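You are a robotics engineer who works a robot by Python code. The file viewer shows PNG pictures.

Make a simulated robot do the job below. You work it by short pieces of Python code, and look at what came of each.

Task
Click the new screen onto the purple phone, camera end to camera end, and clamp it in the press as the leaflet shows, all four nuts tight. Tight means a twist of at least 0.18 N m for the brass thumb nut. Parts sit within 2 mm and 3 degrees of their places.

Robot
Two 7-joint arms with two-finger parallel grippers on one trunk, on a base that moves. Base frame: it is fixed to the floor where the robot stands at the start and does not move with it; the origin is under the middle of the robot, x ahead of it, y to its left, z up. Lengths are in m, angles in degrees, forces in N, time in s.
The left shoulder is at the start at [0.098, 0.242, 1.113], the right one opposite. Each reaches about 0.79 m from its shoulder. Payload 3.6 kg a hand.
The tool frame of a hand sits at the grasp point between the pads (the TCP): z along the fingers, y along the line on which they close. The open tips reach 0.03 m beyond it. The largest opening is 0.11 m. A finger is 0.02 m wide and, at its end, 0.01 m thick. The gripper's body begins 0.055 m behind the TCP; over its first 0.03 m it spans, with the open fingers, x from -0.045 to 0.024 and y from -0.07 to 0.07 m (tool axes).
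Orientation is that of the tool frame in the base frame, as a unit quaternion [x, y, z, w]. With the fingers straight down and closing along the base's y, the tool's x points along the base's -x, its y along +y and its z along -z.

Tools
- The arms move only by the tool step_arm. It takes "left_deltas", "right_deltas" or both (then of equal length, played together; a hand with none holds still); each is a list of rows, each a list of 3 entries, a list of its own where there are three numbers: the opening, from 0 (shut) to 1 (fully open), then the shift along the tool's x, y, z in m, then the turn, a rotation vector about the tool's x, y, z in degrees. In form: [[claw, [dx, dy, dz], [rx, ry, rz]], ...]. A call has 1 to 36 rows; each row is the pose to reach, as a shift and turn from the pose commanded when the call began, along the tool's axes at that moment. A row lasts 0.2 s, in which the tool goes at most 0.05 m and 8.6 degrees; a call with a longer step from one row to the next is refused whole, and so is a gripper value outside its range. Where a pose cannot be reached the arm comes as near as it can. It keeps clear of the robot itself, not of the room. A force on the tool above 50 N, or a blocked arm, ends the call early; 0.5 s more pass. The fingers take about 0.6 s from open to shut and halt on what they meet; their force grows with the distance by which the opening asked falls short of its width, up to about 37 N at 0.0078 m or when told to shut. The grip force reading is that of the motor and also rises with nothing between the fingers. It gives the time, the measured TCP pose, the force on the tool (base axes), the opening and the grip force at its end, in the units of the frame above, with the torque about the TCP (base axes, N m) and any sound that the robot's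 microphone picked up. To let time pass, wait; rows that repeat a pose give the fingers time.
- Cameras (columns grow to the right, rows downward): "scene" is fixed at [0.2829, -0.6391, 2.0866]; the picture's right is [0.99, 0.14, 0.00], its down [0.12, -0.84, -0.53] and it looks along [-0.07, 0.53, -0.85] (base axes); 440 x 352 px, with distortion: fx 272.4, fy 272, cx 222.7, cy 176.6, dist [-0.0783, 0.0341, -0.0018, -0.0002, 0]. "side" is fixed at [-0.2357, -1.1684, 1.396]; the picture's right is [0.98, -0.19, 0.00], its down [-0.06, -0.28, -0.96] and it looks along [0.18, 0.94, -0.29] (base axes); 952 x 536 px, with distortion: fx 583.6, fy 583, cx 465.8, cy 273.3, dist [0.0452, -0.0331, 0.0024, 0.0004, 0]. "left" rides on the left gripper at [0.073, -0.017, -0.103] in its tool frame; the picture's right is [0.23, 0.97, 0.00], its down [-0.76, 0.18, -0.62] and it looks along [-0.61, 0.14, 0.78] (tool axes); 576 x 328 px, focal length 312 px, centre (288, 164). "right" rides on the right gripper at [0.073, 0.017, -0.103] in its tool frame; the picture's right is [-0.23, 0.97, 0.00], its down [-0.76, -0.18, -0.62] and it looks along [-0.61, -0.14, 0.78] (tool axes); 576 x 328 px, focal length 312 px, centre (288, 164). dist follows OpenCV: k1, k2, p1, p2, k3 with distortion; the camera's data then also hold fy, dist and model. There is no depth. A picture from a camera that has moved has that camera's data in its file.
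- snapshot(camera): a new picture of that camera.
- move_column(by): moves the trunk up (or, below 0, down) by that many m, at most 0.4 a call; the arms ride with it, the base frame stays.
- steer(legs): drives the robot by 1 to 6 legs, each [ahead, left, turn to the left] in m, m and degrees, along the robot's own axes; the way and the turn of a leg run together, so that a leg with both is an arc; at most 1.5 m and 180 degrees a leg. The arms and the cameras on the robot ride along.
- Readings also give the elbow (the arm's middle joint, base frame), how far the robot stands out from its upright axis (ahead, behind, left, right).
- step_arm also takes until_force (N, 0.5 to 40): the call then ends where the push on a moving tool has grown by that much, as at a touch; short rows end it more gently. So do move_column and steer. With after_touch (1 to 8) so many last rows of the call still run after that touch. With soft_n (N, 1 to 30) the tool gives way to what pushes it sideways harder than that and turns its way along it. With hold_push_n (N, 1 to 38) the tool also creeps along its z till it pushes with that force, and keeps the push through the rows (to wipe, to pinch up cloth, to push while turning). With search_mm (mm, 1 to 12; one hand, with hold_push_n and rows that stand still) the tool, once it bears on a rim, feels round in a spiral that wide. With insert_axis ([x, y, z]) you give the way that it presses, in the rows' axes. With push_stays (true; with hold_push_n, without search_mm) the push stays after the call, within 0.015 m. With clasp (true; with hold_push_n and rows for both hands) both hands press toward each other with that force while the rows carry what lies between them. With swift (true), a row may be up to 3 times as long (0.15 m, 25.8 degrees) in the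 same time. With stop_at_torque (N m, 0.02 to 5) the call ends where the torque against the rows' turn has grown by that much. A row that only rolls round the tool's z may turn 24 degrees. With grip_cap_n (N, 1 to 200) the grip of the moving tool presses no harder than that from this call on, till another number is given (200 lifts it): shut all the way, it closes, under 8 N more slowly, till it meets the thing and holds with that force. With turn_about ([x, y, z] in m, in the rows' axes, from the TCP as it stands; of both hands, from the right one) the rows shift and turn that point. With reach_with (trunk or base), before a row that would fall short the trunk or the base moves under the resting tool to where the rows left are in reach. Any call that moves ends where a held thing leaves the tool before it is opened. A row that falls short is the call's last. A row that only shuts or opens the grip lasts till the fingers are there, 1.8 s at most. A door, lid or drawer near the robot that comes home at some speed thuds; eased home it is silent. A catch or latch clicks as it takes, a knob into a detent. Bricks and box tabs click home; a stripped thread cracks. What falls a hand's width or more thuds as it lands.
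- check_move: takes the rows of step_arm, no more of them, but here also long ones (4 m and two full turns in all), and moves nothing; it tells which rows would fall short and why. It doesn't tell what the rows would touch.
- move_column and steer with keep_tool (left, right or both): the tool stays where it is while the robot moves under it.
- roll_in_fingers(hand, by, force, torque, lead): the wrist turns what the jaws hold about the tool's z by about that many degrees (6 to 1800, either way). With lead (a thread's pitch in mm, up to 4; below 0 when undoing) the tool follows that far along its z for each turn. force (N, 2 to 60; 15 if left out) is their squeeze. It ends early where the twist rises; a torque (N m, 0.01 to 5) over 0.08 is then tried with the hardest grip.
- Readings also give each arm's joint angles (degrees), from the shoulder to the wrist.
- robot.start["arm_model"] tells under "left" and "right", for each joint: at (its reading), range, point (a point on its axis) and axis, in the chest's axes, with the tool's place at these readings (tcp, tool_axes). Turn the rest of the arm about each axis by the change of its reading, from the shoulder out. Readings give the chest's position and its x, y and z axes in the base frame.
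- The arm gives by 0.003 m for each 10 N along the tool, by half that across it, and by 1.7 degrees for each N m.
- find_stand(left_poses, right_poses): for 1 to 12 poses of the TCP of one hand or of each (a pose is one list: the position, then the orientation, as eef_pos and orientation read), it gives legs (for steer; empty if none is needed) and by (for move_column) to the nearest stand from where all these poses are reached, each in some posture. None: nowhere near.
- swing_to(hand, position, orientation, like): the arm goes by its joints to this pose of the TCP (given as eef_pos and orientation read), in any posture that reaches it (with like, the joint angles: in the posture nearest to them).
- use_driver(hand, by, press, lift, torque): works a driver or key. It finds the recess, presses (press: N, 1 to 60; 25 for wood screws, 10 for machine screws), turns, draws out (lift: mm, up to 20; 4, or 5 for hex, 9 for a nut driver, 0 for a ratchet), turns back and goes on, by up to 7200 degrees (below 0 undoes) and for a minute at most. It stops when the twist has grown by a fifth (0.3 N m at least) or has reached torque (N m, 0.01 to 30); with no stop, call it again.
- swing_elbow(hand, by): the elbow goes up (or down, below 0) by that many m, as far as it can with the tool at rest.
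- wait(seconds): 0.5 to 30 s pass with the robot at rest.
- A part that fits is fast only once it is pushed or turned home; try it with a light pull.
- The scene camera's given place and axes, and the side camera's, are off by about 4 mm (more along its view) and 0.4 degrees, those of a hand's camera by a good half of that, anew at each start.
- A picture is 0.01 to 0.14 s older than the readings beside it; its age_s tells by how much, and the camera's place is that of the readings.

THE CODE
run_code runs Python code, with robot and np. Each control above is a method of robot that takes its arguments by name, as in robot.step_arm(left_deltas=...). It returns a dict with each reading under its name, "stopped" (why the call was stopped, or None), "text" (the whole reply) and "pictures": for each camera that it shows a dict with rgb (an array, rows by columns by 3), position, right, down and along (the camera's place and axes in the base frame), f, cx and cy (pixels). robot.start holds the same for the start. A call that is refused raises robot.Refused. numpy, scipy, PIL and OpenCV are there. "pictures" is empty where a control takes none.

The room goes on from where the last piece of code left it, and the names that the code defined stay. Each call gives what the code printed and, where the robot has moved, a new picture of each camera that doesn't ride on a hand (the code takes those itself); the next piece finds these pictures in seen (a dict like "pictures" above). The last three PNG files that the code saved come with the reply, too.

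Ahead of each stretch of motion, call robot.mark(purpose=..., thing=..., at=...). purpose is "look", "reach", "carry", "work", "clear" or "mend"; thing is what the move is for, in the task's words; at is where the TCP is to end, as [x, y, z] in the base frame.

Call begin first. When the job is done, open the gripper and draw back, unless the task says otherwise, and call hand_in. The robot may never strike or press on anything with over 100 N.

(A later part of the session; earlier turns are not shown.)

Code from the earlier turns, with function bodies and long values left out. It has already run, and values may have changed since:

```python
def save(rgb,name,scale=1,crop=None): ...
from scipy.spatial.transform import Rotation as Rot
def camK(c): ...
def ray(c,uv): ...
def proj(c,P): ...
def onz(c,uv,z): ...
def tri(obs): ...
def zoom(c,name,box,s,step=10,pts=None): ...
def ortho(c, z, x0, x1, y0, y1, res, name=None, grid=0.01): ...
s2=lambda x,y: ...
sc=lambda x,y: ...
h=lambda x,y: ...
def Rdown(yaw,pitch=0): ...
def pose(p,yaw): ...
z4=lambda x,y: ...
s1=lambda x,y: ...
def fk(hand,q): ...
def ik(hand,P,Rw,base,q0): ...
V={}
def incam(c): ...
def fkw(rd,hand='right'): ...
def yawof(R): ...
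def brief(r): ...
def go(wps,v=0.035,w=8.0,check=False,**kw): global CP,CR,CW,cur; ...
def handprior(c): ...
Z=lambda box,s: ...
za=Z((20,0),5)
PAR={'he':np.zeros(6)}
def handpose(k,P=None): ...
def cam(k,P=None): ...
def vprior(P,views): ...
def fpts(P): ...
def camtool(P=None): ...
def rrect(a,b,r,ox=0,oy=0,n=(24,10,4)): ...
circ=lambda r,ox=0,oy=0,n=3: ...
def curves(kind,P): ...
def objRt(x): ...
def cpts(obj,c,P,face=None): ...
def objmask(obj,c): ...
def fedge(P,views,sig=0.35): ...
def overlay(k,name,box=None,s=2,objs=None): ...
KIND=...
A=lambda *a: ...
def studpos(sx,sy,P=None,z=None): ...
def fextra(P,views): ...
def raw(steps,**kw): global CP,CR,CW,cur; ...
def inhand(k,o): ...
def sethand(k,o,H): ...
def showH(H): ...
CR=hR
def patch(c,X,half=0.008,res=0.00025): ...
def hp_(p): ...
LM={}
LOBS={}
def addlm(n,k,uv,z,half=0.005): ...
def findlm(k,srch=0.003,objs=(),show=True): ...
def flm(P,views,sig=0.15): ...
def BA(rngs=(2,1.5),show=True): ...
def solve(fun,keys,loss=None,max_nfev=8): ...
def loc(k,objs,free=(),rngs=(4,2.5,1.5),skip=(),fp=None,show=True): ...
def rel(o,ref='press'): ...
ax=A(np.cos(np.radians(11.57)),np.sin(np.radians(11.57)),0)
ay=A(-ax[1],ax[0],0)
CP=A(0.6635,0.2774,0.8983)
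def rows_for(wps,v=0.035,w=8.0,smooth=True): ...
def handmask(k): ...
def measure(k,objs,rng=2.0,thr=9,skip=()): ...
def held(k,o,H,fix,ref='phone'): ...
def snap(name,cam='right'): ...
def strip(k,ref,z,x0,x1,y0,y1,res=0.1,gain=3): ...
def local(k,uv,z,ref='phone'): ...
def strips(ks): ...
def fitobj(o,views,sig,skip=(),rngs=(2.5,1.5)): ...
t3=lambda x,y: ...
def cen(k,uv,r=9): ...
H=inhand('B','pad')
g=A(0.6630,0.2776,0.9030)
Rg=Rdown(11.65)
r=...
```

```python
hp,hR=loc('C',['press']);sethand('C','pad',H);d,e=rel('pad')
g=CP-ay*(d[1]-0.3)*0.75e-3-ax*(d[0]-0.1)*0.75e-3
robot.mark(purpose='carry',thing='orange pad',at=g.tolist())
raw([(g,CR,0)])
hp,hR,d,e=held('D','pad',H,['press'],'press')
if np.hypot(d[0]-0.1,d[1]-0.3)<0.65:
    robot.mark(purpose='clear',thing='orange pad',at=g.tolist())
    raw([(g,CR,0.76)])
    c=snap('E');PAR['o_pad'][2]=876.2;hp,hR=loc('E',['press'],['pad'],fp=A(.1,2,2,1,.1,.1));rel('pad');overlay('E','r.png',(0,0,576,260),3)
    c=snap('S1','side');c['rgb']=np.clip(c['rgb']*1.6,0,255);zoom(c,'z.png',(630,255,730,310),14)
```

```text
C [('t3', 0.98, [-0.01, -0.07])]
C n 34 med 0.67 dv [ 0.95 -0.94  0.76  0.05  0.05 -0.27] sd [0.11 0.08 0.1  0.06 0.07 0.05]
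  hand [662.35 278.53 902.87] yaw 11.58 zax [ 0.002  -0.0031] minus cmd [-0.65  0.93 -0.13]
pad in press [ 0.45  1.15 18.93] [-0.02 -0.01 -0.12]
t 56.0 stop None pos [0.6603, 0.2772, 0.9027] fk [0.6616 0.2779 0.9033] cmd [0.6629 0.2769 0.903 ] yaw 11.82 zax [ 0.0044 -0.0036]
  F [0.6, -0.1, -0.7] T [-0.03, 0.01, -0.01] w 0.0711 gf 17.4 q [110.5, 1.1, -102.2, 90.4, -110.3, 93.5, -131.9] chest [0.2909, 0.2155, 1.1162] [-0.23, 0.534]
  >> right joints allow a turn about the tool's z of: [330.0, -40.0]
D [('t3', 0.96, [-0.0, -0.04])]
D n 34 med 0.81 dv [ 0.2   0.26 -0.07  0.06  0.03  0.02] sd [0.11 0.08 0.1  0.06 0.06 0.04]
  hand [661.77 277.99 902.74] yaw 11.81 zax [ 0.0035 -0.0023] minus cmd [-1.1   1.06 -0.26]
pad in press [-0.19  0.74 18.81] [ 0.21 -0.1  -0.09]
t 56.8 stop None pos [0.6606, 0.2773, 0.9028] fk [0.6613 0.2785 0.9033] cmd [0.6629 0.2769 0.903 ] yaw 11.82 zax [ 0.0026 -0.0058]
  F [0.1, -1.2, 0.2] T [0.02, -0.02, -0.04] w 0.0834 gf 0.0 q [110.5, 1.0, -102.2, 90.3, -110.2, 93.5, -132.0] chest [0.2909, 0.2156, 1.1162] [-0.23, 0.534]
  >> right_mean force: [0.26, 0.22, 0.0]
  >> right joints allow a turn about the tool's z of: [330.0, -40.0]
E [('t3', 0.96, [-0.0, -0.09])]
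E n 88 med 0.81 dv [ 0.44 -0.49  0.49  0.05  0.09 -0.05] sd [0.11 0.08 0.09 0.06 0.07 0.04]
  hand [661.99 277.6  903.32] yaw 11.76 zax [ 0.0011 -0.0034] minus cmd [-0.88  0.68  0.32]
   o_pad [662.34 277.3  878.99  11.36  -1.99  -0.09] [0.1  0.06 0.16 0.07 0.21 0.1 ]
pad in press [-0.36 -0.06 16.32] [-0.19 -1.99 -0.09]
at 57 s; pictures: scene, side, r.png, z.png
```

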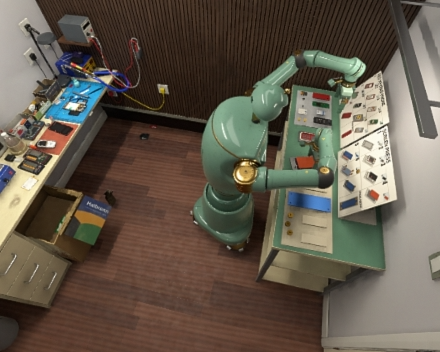

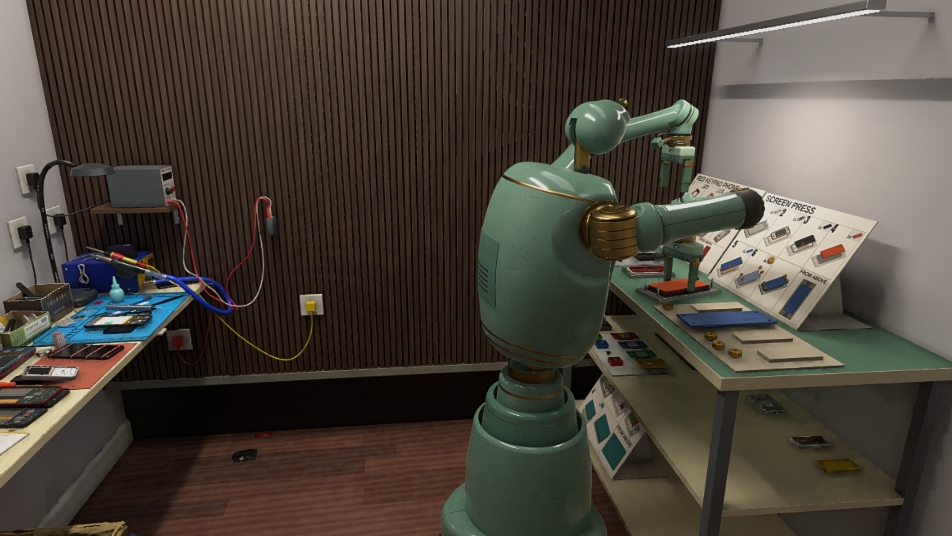

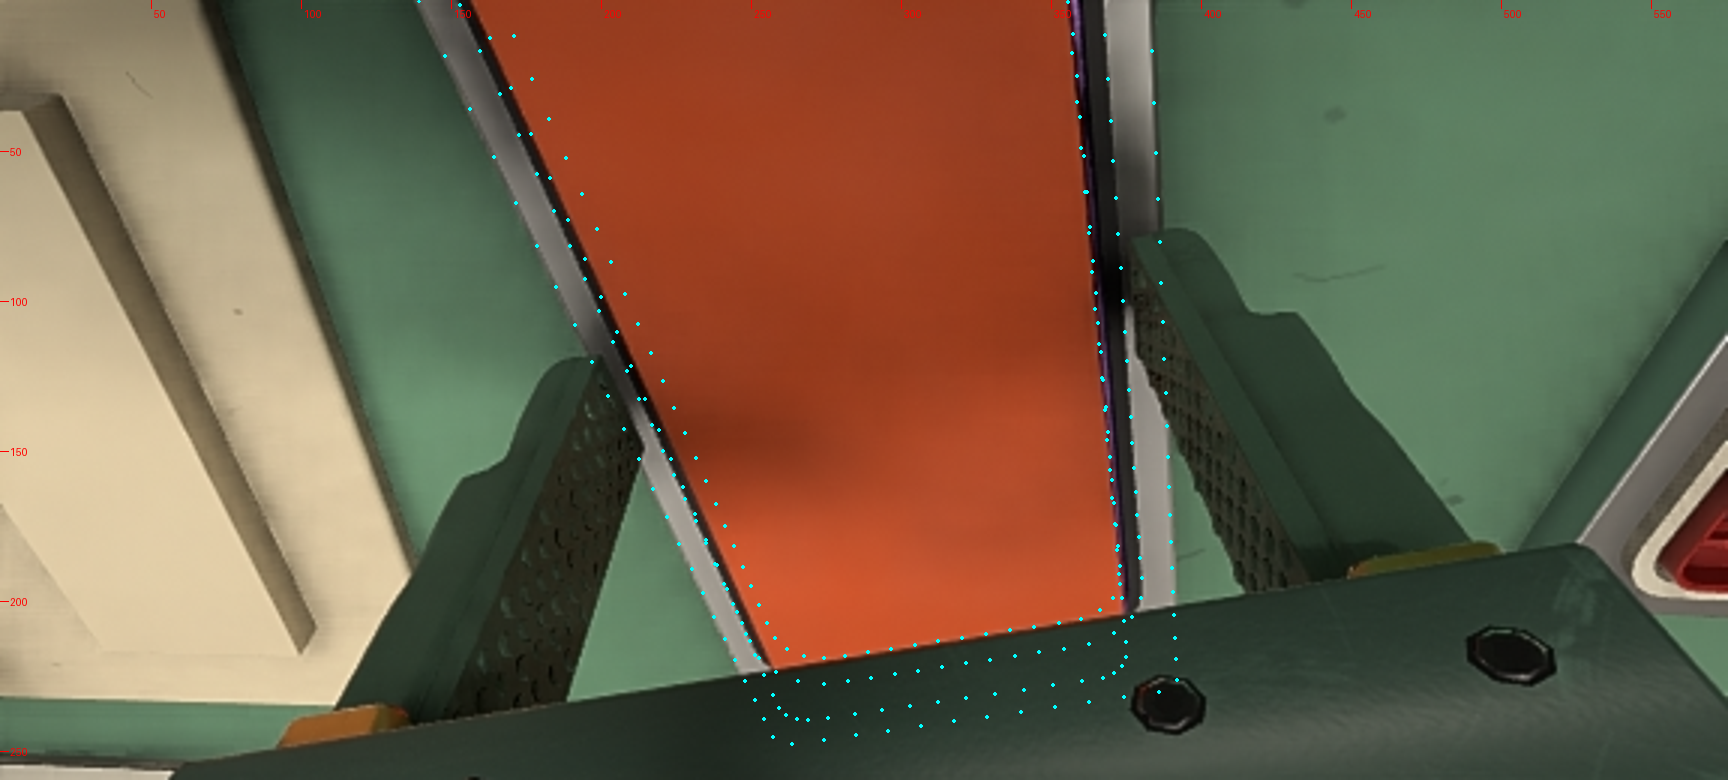

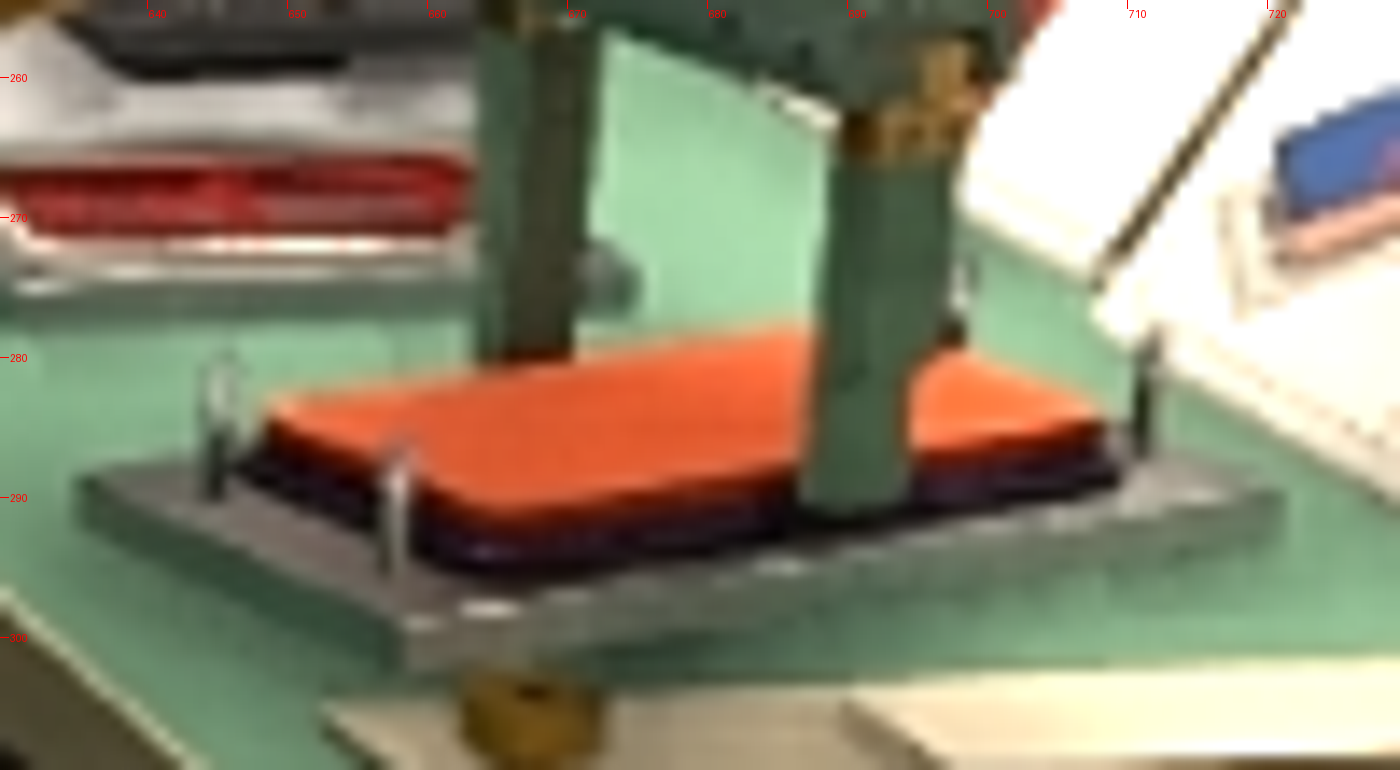

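```python
robot.mark(purpose='clear',thing='orange pad',at=[0.652,0.25,0.938])
go([(CP+[0,0,0.014],CR,0.78),([0.652,0.252,0.938],Rdown(9.5),0.82)],v=0.02)
PAR['o_pad']=A(662.3,278,876.3,11.7)
c=snap('F');hp,hR=loc('F',['press','plate'],['pad'],skip=[('press','rimi')]);rel('pad');overlay('F','r.png',(0,0,576,260),3)
fitobj('pad',('E','F'),A(2,2,2,1));rel('pad');rel('phone')
overlay('E','z.png',(120,0,420,230),5,['pad','press'])
```

```text
t 57.9 stop None pos [0.6498, 0.2535, 0.9383] fk [0.6496 0.2537 0.9384] cmd [0.652 0.252 0.938] yaw 9.40 zax [0.004  0.0003]
  F [0.2, -0.1, 0.5] T [0.0, -0.04, -0.02] w 0.0904 gf 0.1 q [114.6, 6.3, -99.9, 97.7, -108.5, 96.0, -128.9] chest [0.2908, 0.2157, 1.1162] [-0.23, 0.534]
  >> right joints allow a turn about the tool's z of: [330.0, -40.0]
F [('t3', 0.98, [-0.05, -0.05])]
F n 152 med 0.29 dv [ 0.11 -0.64  0.62  0.02  0.02  0.01] sd [0.11 0.06 0.08 0.03 0.06 0.02]
  hand [650.   252.88 938.75] yaw 9.46 zax [ 0.0046 -0.0006] minus cmd [-2.    0.88  0.75]
   o_pad [660.13 277.3  879.05  11.61] [0.24 0.06 0.21 0.06]
pad in press [-2.52  0.38 16.38] [0.05 0.   0.  ]
pad 77 [0.17 0.04 0.13 0.05]
pad in press [-1.12  0.21 15.1 ] [0.08 0.   0.  ]
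phone in press [0.19 0.53 6.63] [0.12 0.   0.  ]
at 58 s; pictures: scene, side, r.png, z.png
```

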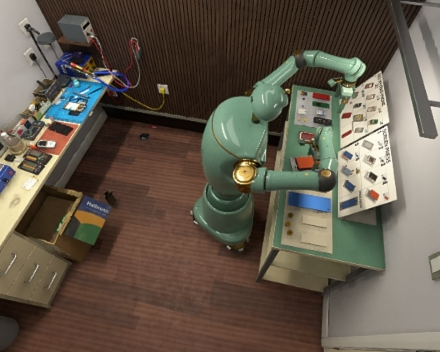

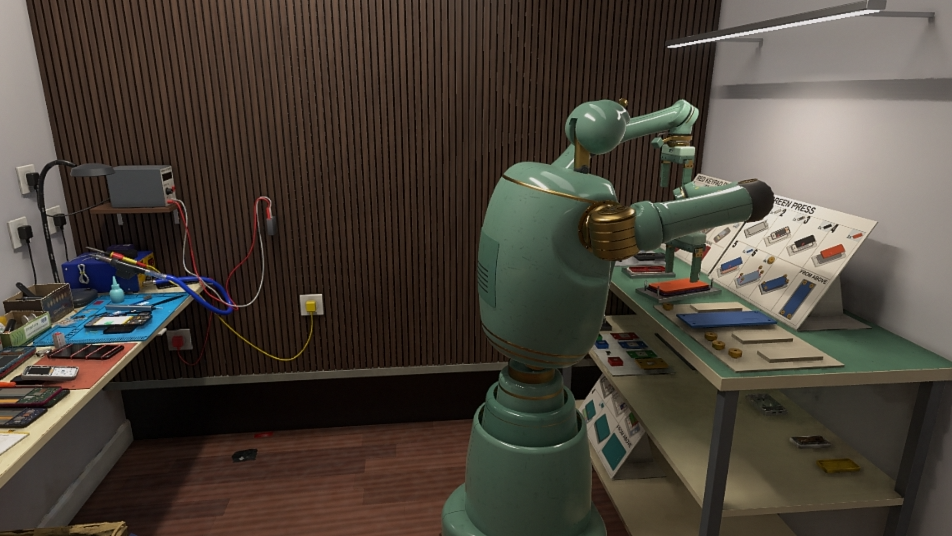

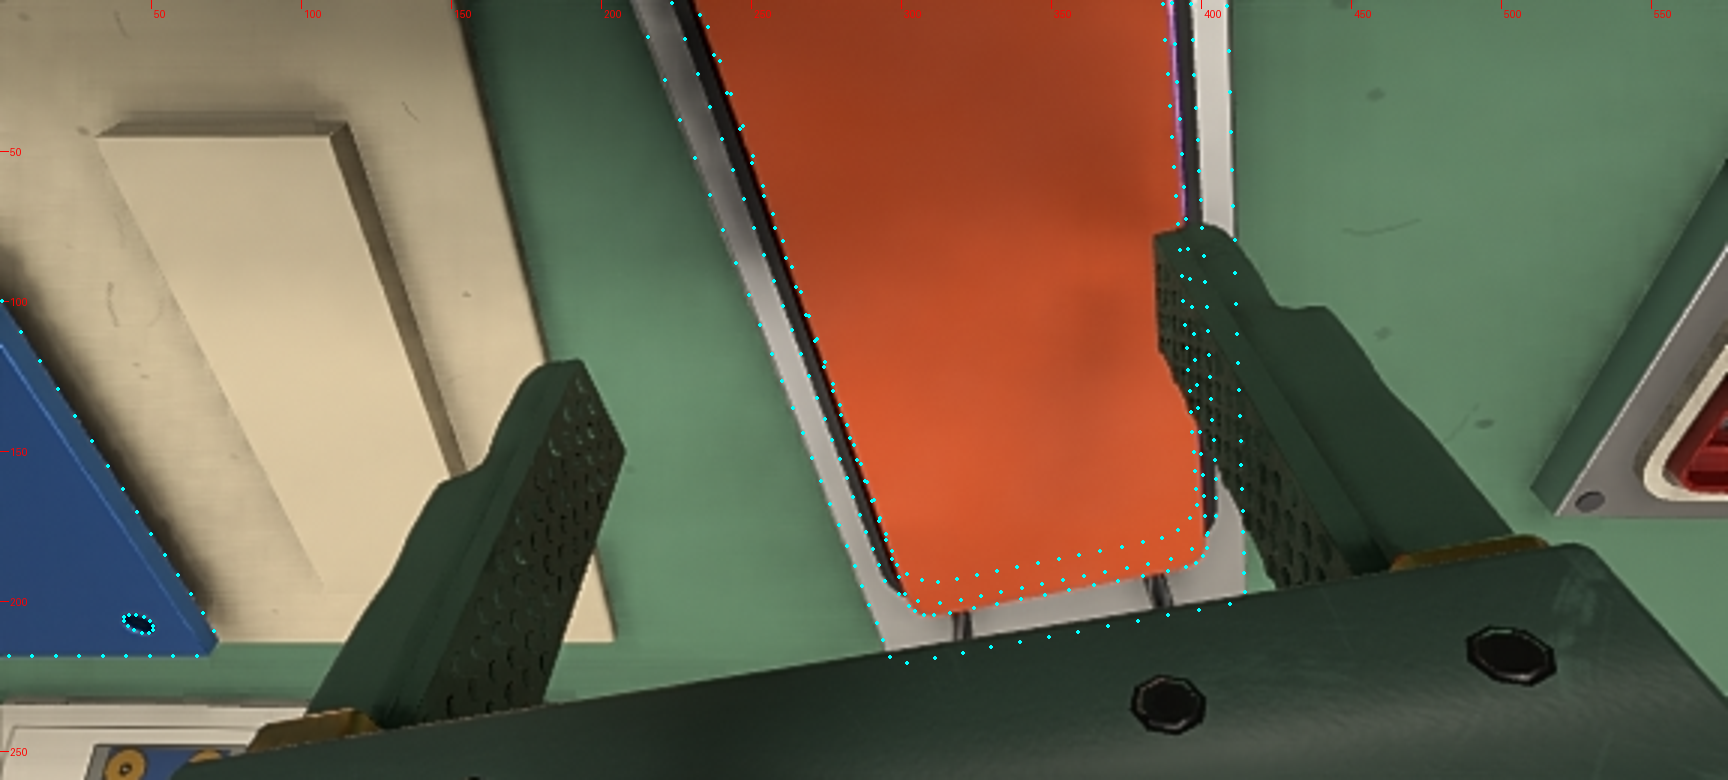

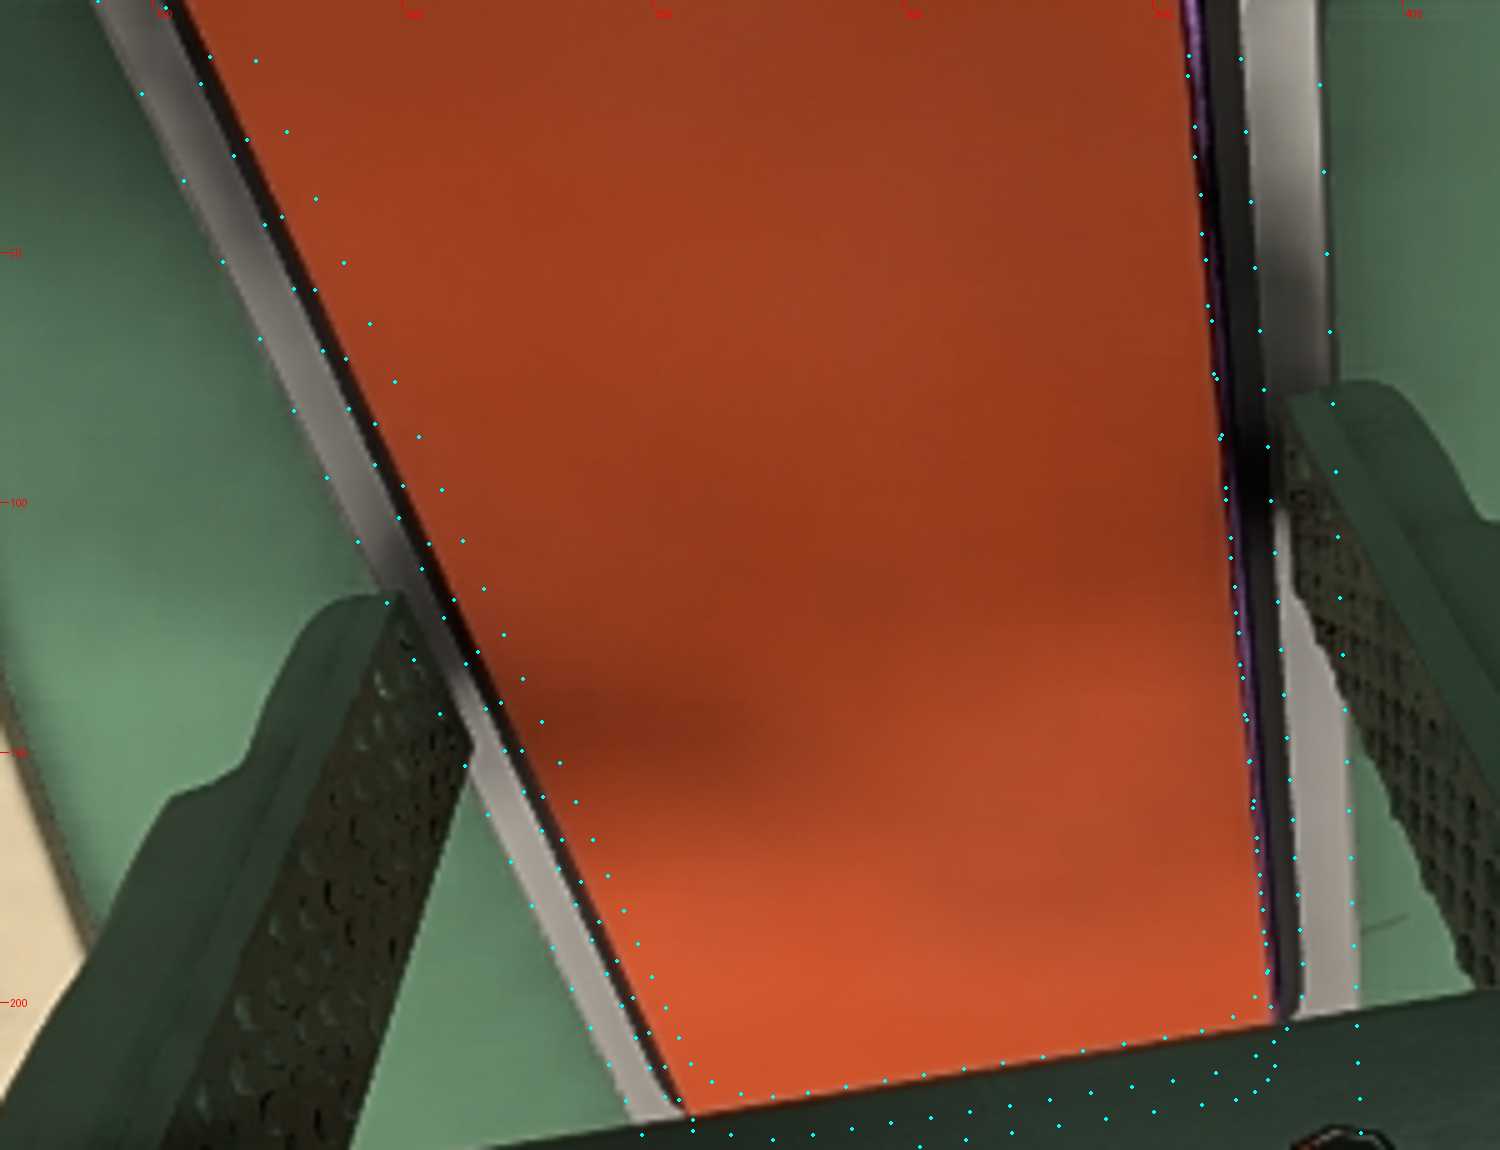

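```python
def sidesnap(k,n=10):
    c=dict(robot.snapshot(camera='side')['pictures']['side']);c['rgb']=np.mean([robot.snapshot(camera='side')['pictures']['side']['rgb'] for i in range(n)],axis=0);V[k]=c;PAR['v_'+k]=PAR['v_S0'].copy();return c
for rng in(2,1.5):
    measure('S0',['mat','plate','pad0','screen0','phone0','n1','n2','n3','n4','press'],rng,thr=6,skip=[('press','rimi'),('phone0','outer'),('mat','outer')])
    s,sd=solve(lambda P:np.r_[fedge(P,['S0']),P['v_S0']/A(5,8,5,.4,.4,.4)],['v_S0'])
print(PAR['v_S0'])
sidesnap('S2')
def ocen(k,box):
    a=np.asarray(V[k]['rgb'],float)[box[1]:box[3],box[0]:box[2]];w=np.clip((a[...,0]-a[...,1]-10)/70,0,1)*(a[...,0]>1.6*a[...,1])
    Y,X=np.mgrid[box[1]:box[3],box[0]:box[2]];return A((w*X).sum()/w.sum(),(w*Y).sum()/w.sum())
u0=ocen('S0',(677,294,755,315));u1=ocen('S2',(640,272,715,297))
d0=u0-proj(cam('S0'),PAR['o_pad0'][:3]/1000)
R,t=objRt(PAR['o_press'])
print(d0)
for x,z in((0,14),(-0.6,14.6),(-1.1,15.1),(-2.5,16.4)): print(x,z,u1-proj(cam('S0'),(R@[x,0.3,z]+t)/1000))
overlay('S2','z.png',(630,265,730,310),14,['pad','press'])
```

```text
[-2.3568  3.8348  0.0746 -0.1732  0.0806 -0.2219]
[-0.0968  1.1509]
0 14 [0.1706 1.1931]
-0.6 14.6 [0.3164 1.3682]
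-1.1 15.1 [0.4381 1.5142]
-2.5 16.4 [0.7824 1.8897]
at 58 s; pictures: z.png
```

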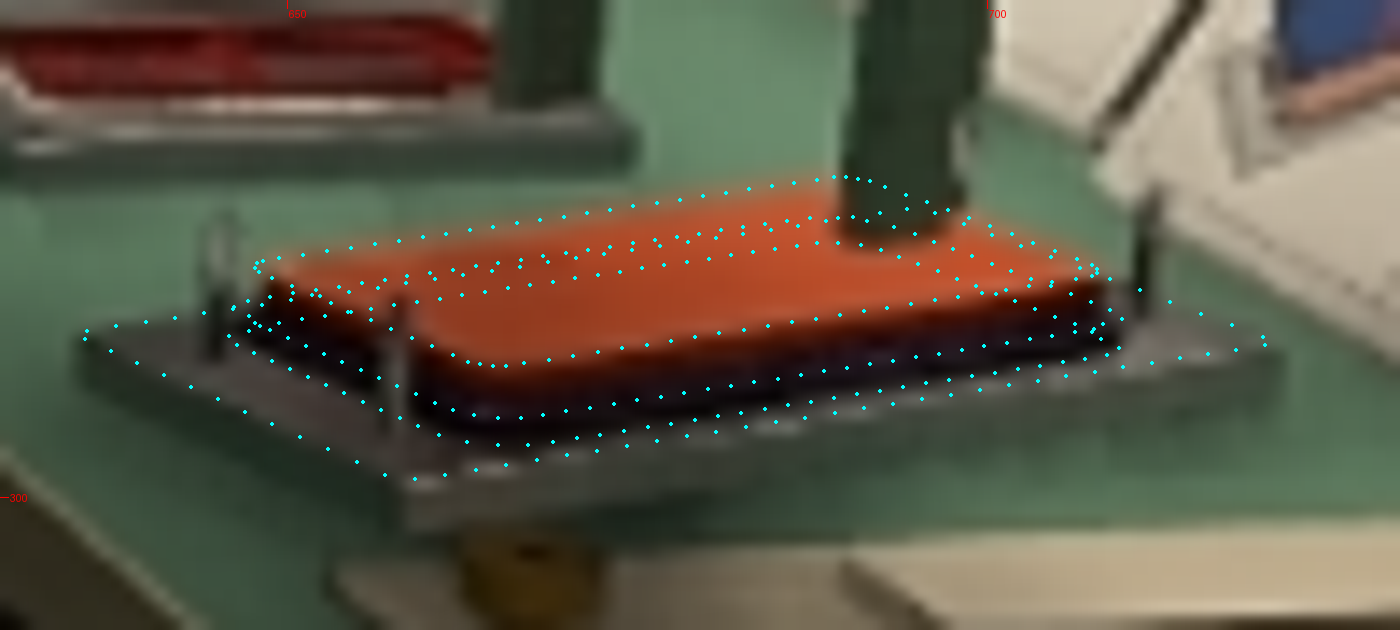

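```python
PAR['o_pad'][:3]=R@[-0.4,0.3,14.5]+t
zm=PAR['o_mat'][2]/1000
addlm('m1','F',t3(409,111),zm,0.006);addlm('m2','F',t3(466,294),zm,0.004);addlm('m3','F',t3(111,305),zm,0.008);addlm('m4','f',t3(742,186),zm,0.004)
addlm('s1','F',t3(331,135),0.8643,0.003)
findlm('C');findlm('A');findlm('n')
LM.pop('s1')
for k in LOBS: LOBS[k].pop('s1',None)
KIND['plate0']='plate';PAR['o_plate0']=PAR['o_plate'].copy()
g=A(0.6461,0.0334,0.8885);Rg=Rdown(-3.8)
robot.mark(purpose='reach',thing='blue press plate',at=g.tolist())
go([([0.648,0.10,0.935],Rdown(-1),0.81),(g+[0,0.002,0.024],Rg,0.81),(g,Rg,0.81)],v=0.03)
c=snap('G');hp,hR=loc('G',['mat','plate']);showH(inhand('G','plate'));overlay('G','r.png',(0,0,576,260),3)
```

```text
C [('t3', 0.98, [-0.01, -0.07]), ('m1', 0.92, [0.27, -0.28]), ('m2', 0.94, [0.54, -0.1])]
A []
n []
t 60.3 stop None pos [0.6441, 0.034, 0.8893] fk [0.6454 0.0342 0.8894] cmd [0.6461 0.0334 0.8885] yaw -3.67 zax [0. 0.]
  F [-0.4, -0.2, 0.3] T [0.0, -0.01, -0.02] w 0.0904 gf 0.0 q [113.4, 45.8, -109.0, 122.6, -116.9, 91.3, -127.7] chest [0.2923, 0.2155, 1.1154] [-0.23, 0.534]
  >> right joints allow a turn about the tool's z of: [330.0, -50.0]
G []
G n 38 med 0.29 dv [-0.04 -1.17 -0.27  0.12 -0.07  0.04] sd [0.6  0.06 0.09 0.06 0.06 0.04]
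  hand [644.6   33.38 888.91] yaw -3.65 zax [0.0025 0.0022] minus cmd [-1.5  -0.02  0.41]
in hand [-1.08  0.   18.8 ] [-0.1   0.13 -0.13]
at 60 s; pictures: scene, side, r.png
```

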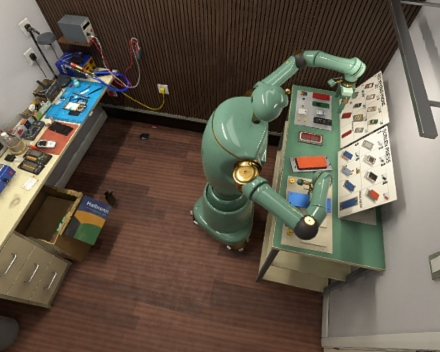

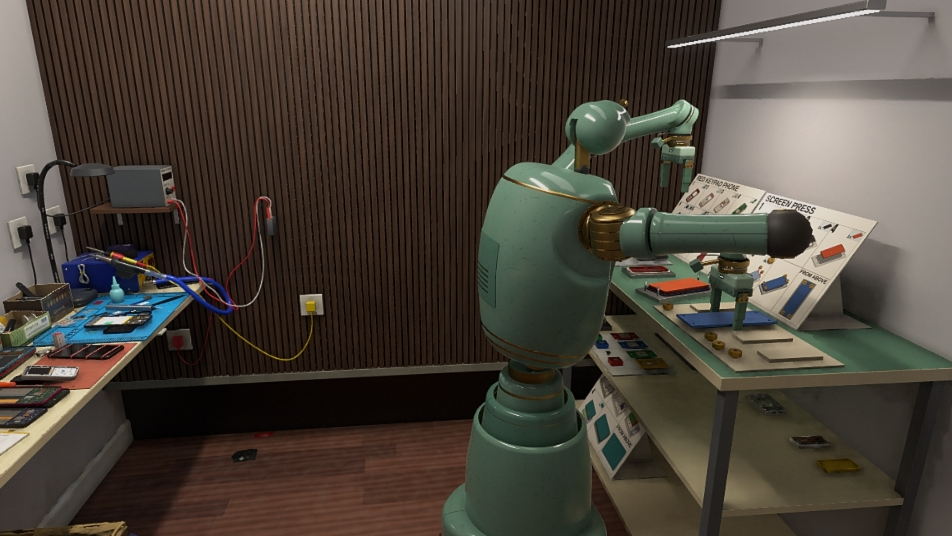

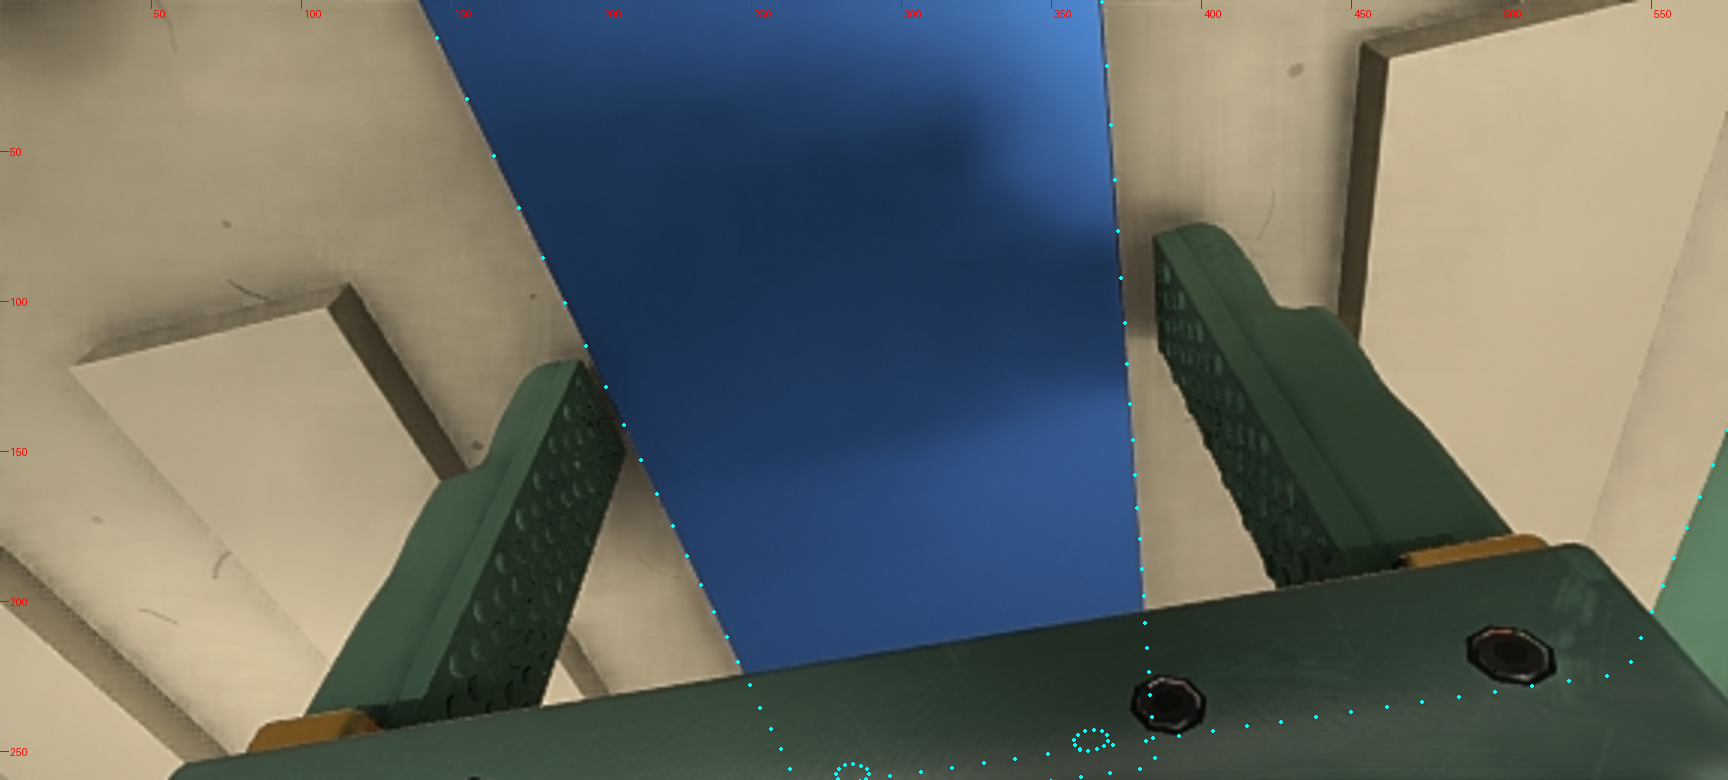

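```python
robot.mark(purpose='reach',thing='blue press plate',at=CP.tolist())
raw([(CP.copy(),CR,0.0)],grip_cap_n=200)
c=snap('H')
for nm,obs,z in[('dot',{'G':(1296,70),'A':(299,20),'F':(83,131)},zm),('scr',{'G':(158,616),'n':(1164,132),'o':(1277,221),'p':(1236,201)},zm),('corner',{'G':(1389,58),'F':(97,135)},0.8643)]:
    print(nm,{k:np.round(onz(cam(k),t3(*uv),z)*1000,2)[:2].tolist() for k,uv in obs.items()})
addlm('m5','F',t3(83,131),zm,0.003);addlm('m6','o',t3(1277,221),zm,0.006);addlm('m7','a',proj(cam('a'),onz(cam('G'),t3(1268,215),zm)),zm,0.005)
PAR['v_H']=PAR['v_G'].copy()
for k in 'GH':
    hp,hR=loc(k,['mat'],['plate'],fp=A(.1,2,.1,1));showH(inhand(k,'plate'))
overlay('H','r.png',(0,0,576,260),3)
```

```text
t 61.3 stop None pos [0.6452, 0.0344, 0.8896] fk [0.6464 0.0347 0.8892] cmd [0.6461 0.0334 0.8885] yaw -3.67 zax [0. 0.]
  F [-0.1, 0.3, 0.2] T [0.04, 0.08, 0.03] w 0.0775 gf 36.4 q [113.3, 45.7, -108.9, 122.4, -116.9, 91.3, -127.7] chest [0.2925, 0.2155, 1.1153] [-0.23, 0.534]
  >> right_mean force: [0.09, -0.01, 0.15]
  >> right joints allow a turn about the tool's z of: [330.0, -50.0]
dot {'G': [621.82, 101.8], 'A': [611.62, 72.61], 'F': [622.07, 101.46]}
scr {'G': [663.71, -127.27], 'n': [664.04, -126.94], 'o': [664.58, -127.07], 'p': [664.32, -127.03]}
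corner {'G': [620.25, 109.89], 'F': [620.44, 111.57]}
G [('m5', 0.76, [0.01, 0.04])]
G n 44 med 0.32 dv [ 0.24 -1.51 -0.22  0.16 -0.12  0.09] sd [0.14 0.13 0.13 0.08 0.07 0.07]
  hand [644.88  33.03 888.96] yaw -3.60 zax [0.0033 0.003 ] minus cmd [-1.22 -0.37  0.46]
   o_plate [645.73  33.06 870.17  -3.72] [0.1  0.12 0.1  0.09]
in hand [-0.79  0.02 18.79] [-0.11  0.18 -0.19]
H []
H n 35 med 0.14 dv [-0.01 -0.14 -0.25 -0.   -0.03  0.  ] sd [0.6  0.27 0.15 0.07 0.06 0.07]
  hand [645.88  34.27 888.86] yaw -3.75 zax [0.0019 0.0004] minus cmd [-0.22  0.87  0.36]
   o_plate [645.73  34.38 870.17  -3.81] [0.1  0.26 0.1  0.09]
in hand [ 0.2   0.09 18.69] [-0.06  0.11 -0.03]
at 61 s; pictures: scene, side, r.png
```

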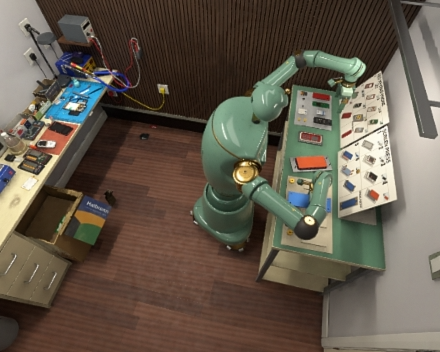

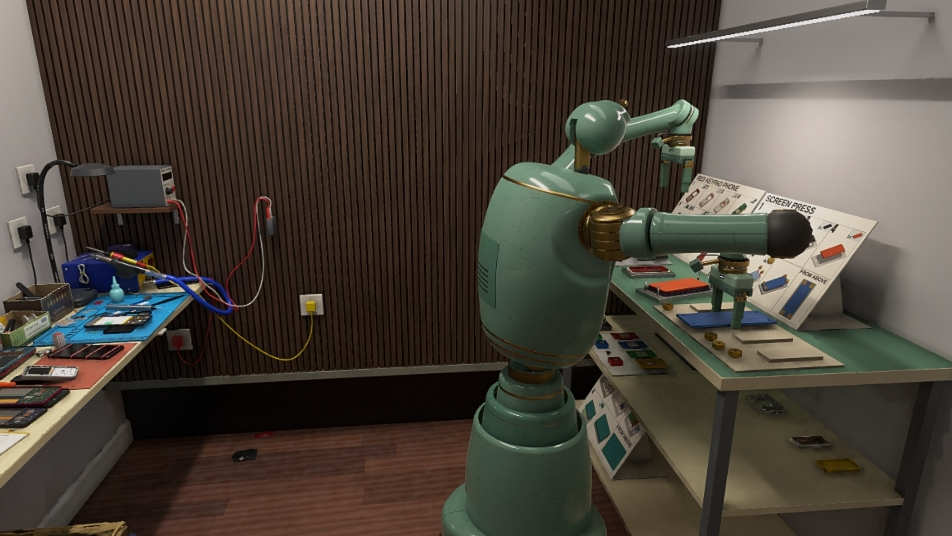

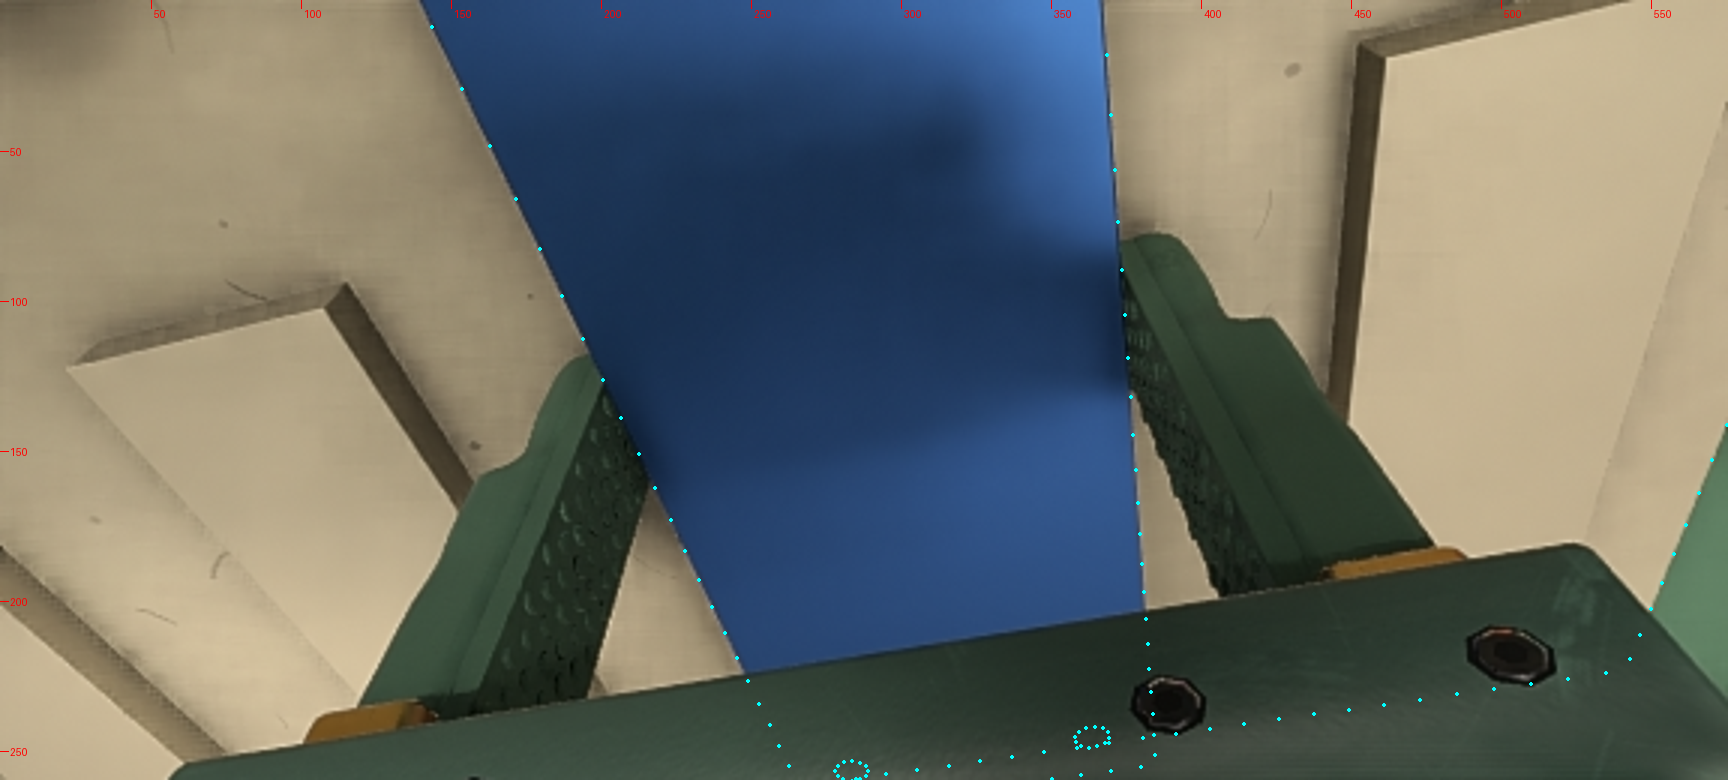

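```python
H=inhand('H','plate');H=(H[0],A(-0.7,0.05,18.7))
g=A(0.6625,0.2768,0.9205);Rg=Rdown(11.55)
robot.mark(purpose='carry',thing='blue press plate',at=[0.662,0.2773,0.902])
r=go([(CP+[0,0,0.02],CR,0),([0.648,0.075,0.935],Rdown(-1),0),([0.661,0.245,0.938],Rdown(10.5),0),(g+[0,0,0.006],Rg,0),(g,Rg,0)],v=0.022)
if not r['stopped']:
    hp,hR,d,e=held('I','plate',H,['press'],'press')
```

```text
t 64.5 stop None pos [0.6613, 0.2761, 0.9213] fk [0.6625 0.2766 0.9212] cmd [0.6625 0.2768 0.9205] yaw 11.59 zax [0.004  0.0004]
  F [0.6, 0.8, -1.7] T [-0.01, -0.02, -0.02] w 0.0775 gf 37.3 q [113.0, 1.6, -101.4, 91.1, -108.4, 94.4, -132.3] chest [0.2928, 0.2154, 1.1153] [-0.23, 0.534]
  >> right joints allow a turn about the tool's z of: [330.0, -40.0]
I [('t3', 0.99, [-0.01, -0.01]), ('m2', 0.88, [0.02, 0.0])]
I n 19 med 0.18 dv [-0.29 -0.3   0.27  0.01  0.01 -0.17] sd [0.1  0.11 0.12 0.06 0.07 0.03]
  hand [661.68 276.6  921.22] yaw 11.42 zax [0.0043 0.0002] minus cmd [-0.82 -0.2   0.72]
plate in press [-0.36 -0.58 39.86] [-0.19 -0.14 -0.07]
at 64 s; pictures: scene, side, r.png, z.png
```

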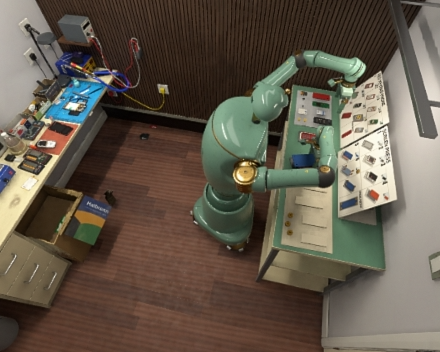

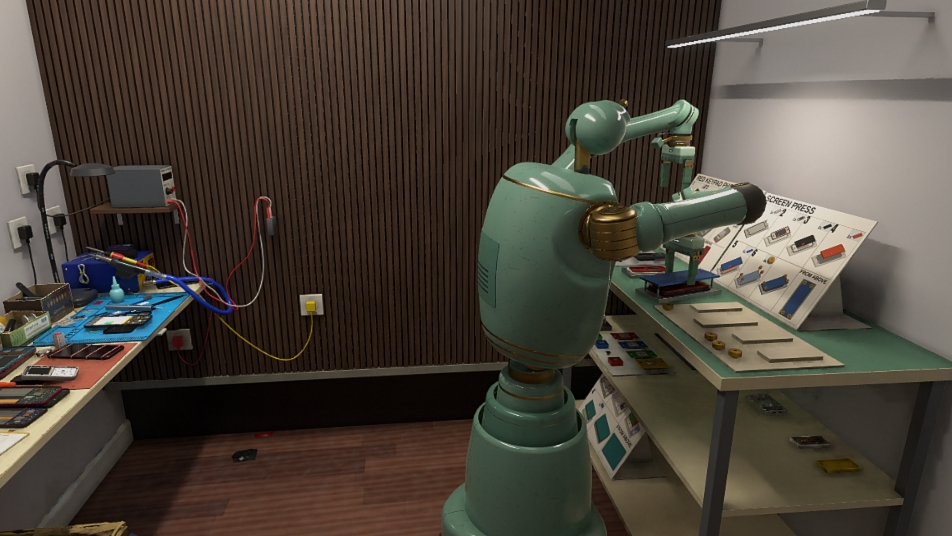

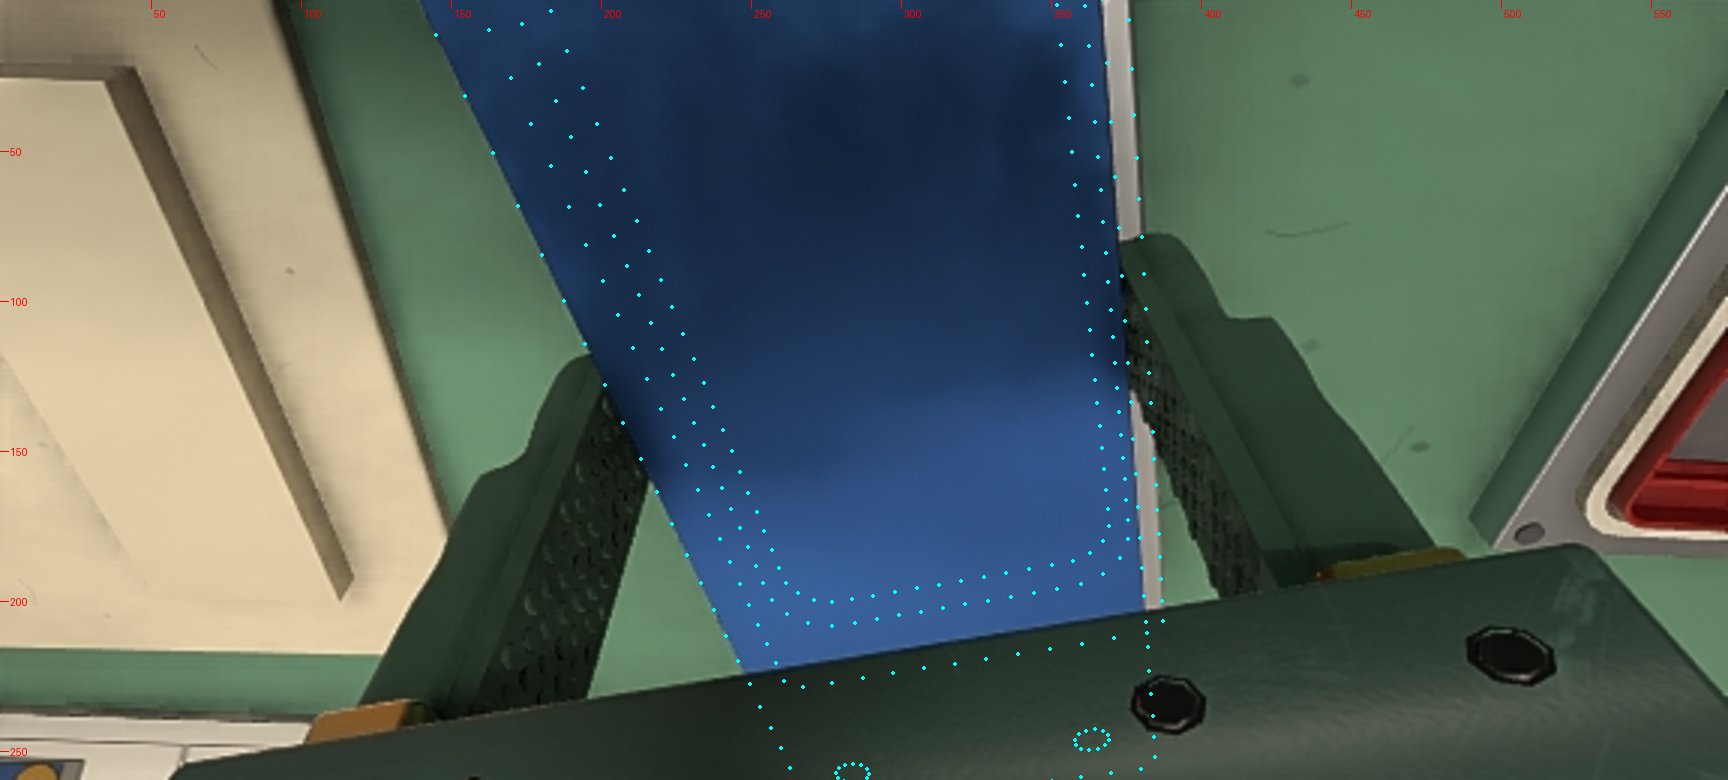

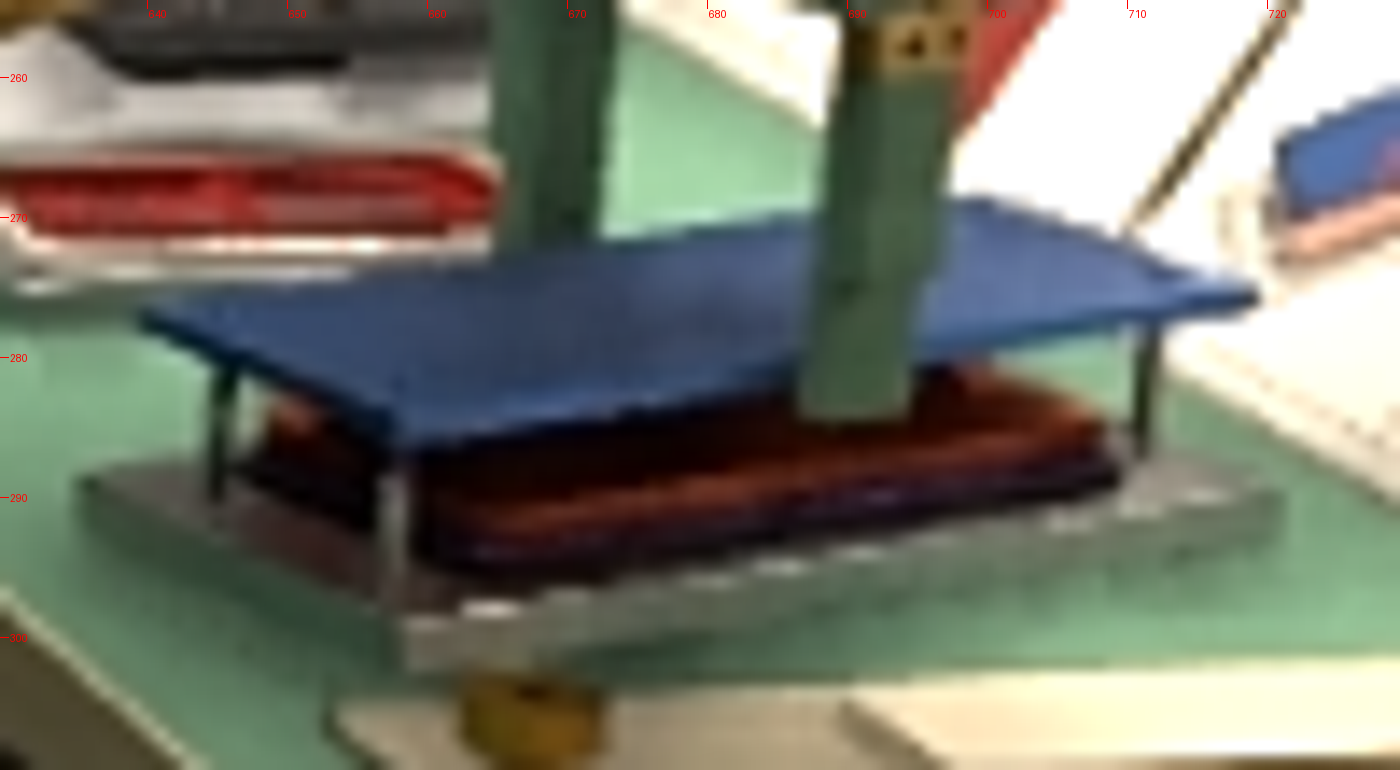

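```python
g=CP+ax*0.0003+ay*0.0005-[0,0,0.0035];Rg=Rot.from_rotvec(A(0,0,0.1),degrees=True)*CR
robot.mark(purpose='carry',thing='blue press plate',at=[0.662,0.2773,0.902])
raw([(g,Rg,0)])
hp,hR,d,e=held('J','plate',H,['press'],'press')
```

```text
t 64.9 stop None pos [0.663, 0.2778, 0.9162] fk [0.6632 0.278  0.9173] cmd [0.6627 0.2774 0.917 ] yaw 11.59 zax [0.004  0.0004]
  F [0.1, 0.0, -3.0] T [0.03, 0.0, 0.02] w 0.0775 gf 36.7 q [112.6, 1.3, -101.7, 90.7, -108.6, 94.1, -132.2] chest [0.2928, 0.2158, 1.1153] [-0.23, 0.534]
  >> right joints allow a turn about the tool's z of: [330.0, -40.0]
J [('t3', 0.99, [0.04, -0.03]), ('m1', 0.77, [-0.21, 0.02]), ('m2', 0.94, [0.07, 0.12])]
J n 21 med 0.61 dv [-0.81 -0.42  1.25 -0.01  0.03 -0.04] sd [0.1  0.11 0.11 0.06 0.07 0.03]
  hand [661.97 277.66 918.21] yaw 11.52 zax [ 0.004  -0.0012] minus cmd [-0.72  0.31  1.21]
plate in press [ 0.13  0.38 36.85] [-0.1  -0.1  -0.14]
at 65 s; pictures: scene, side, r.png, z.png
```

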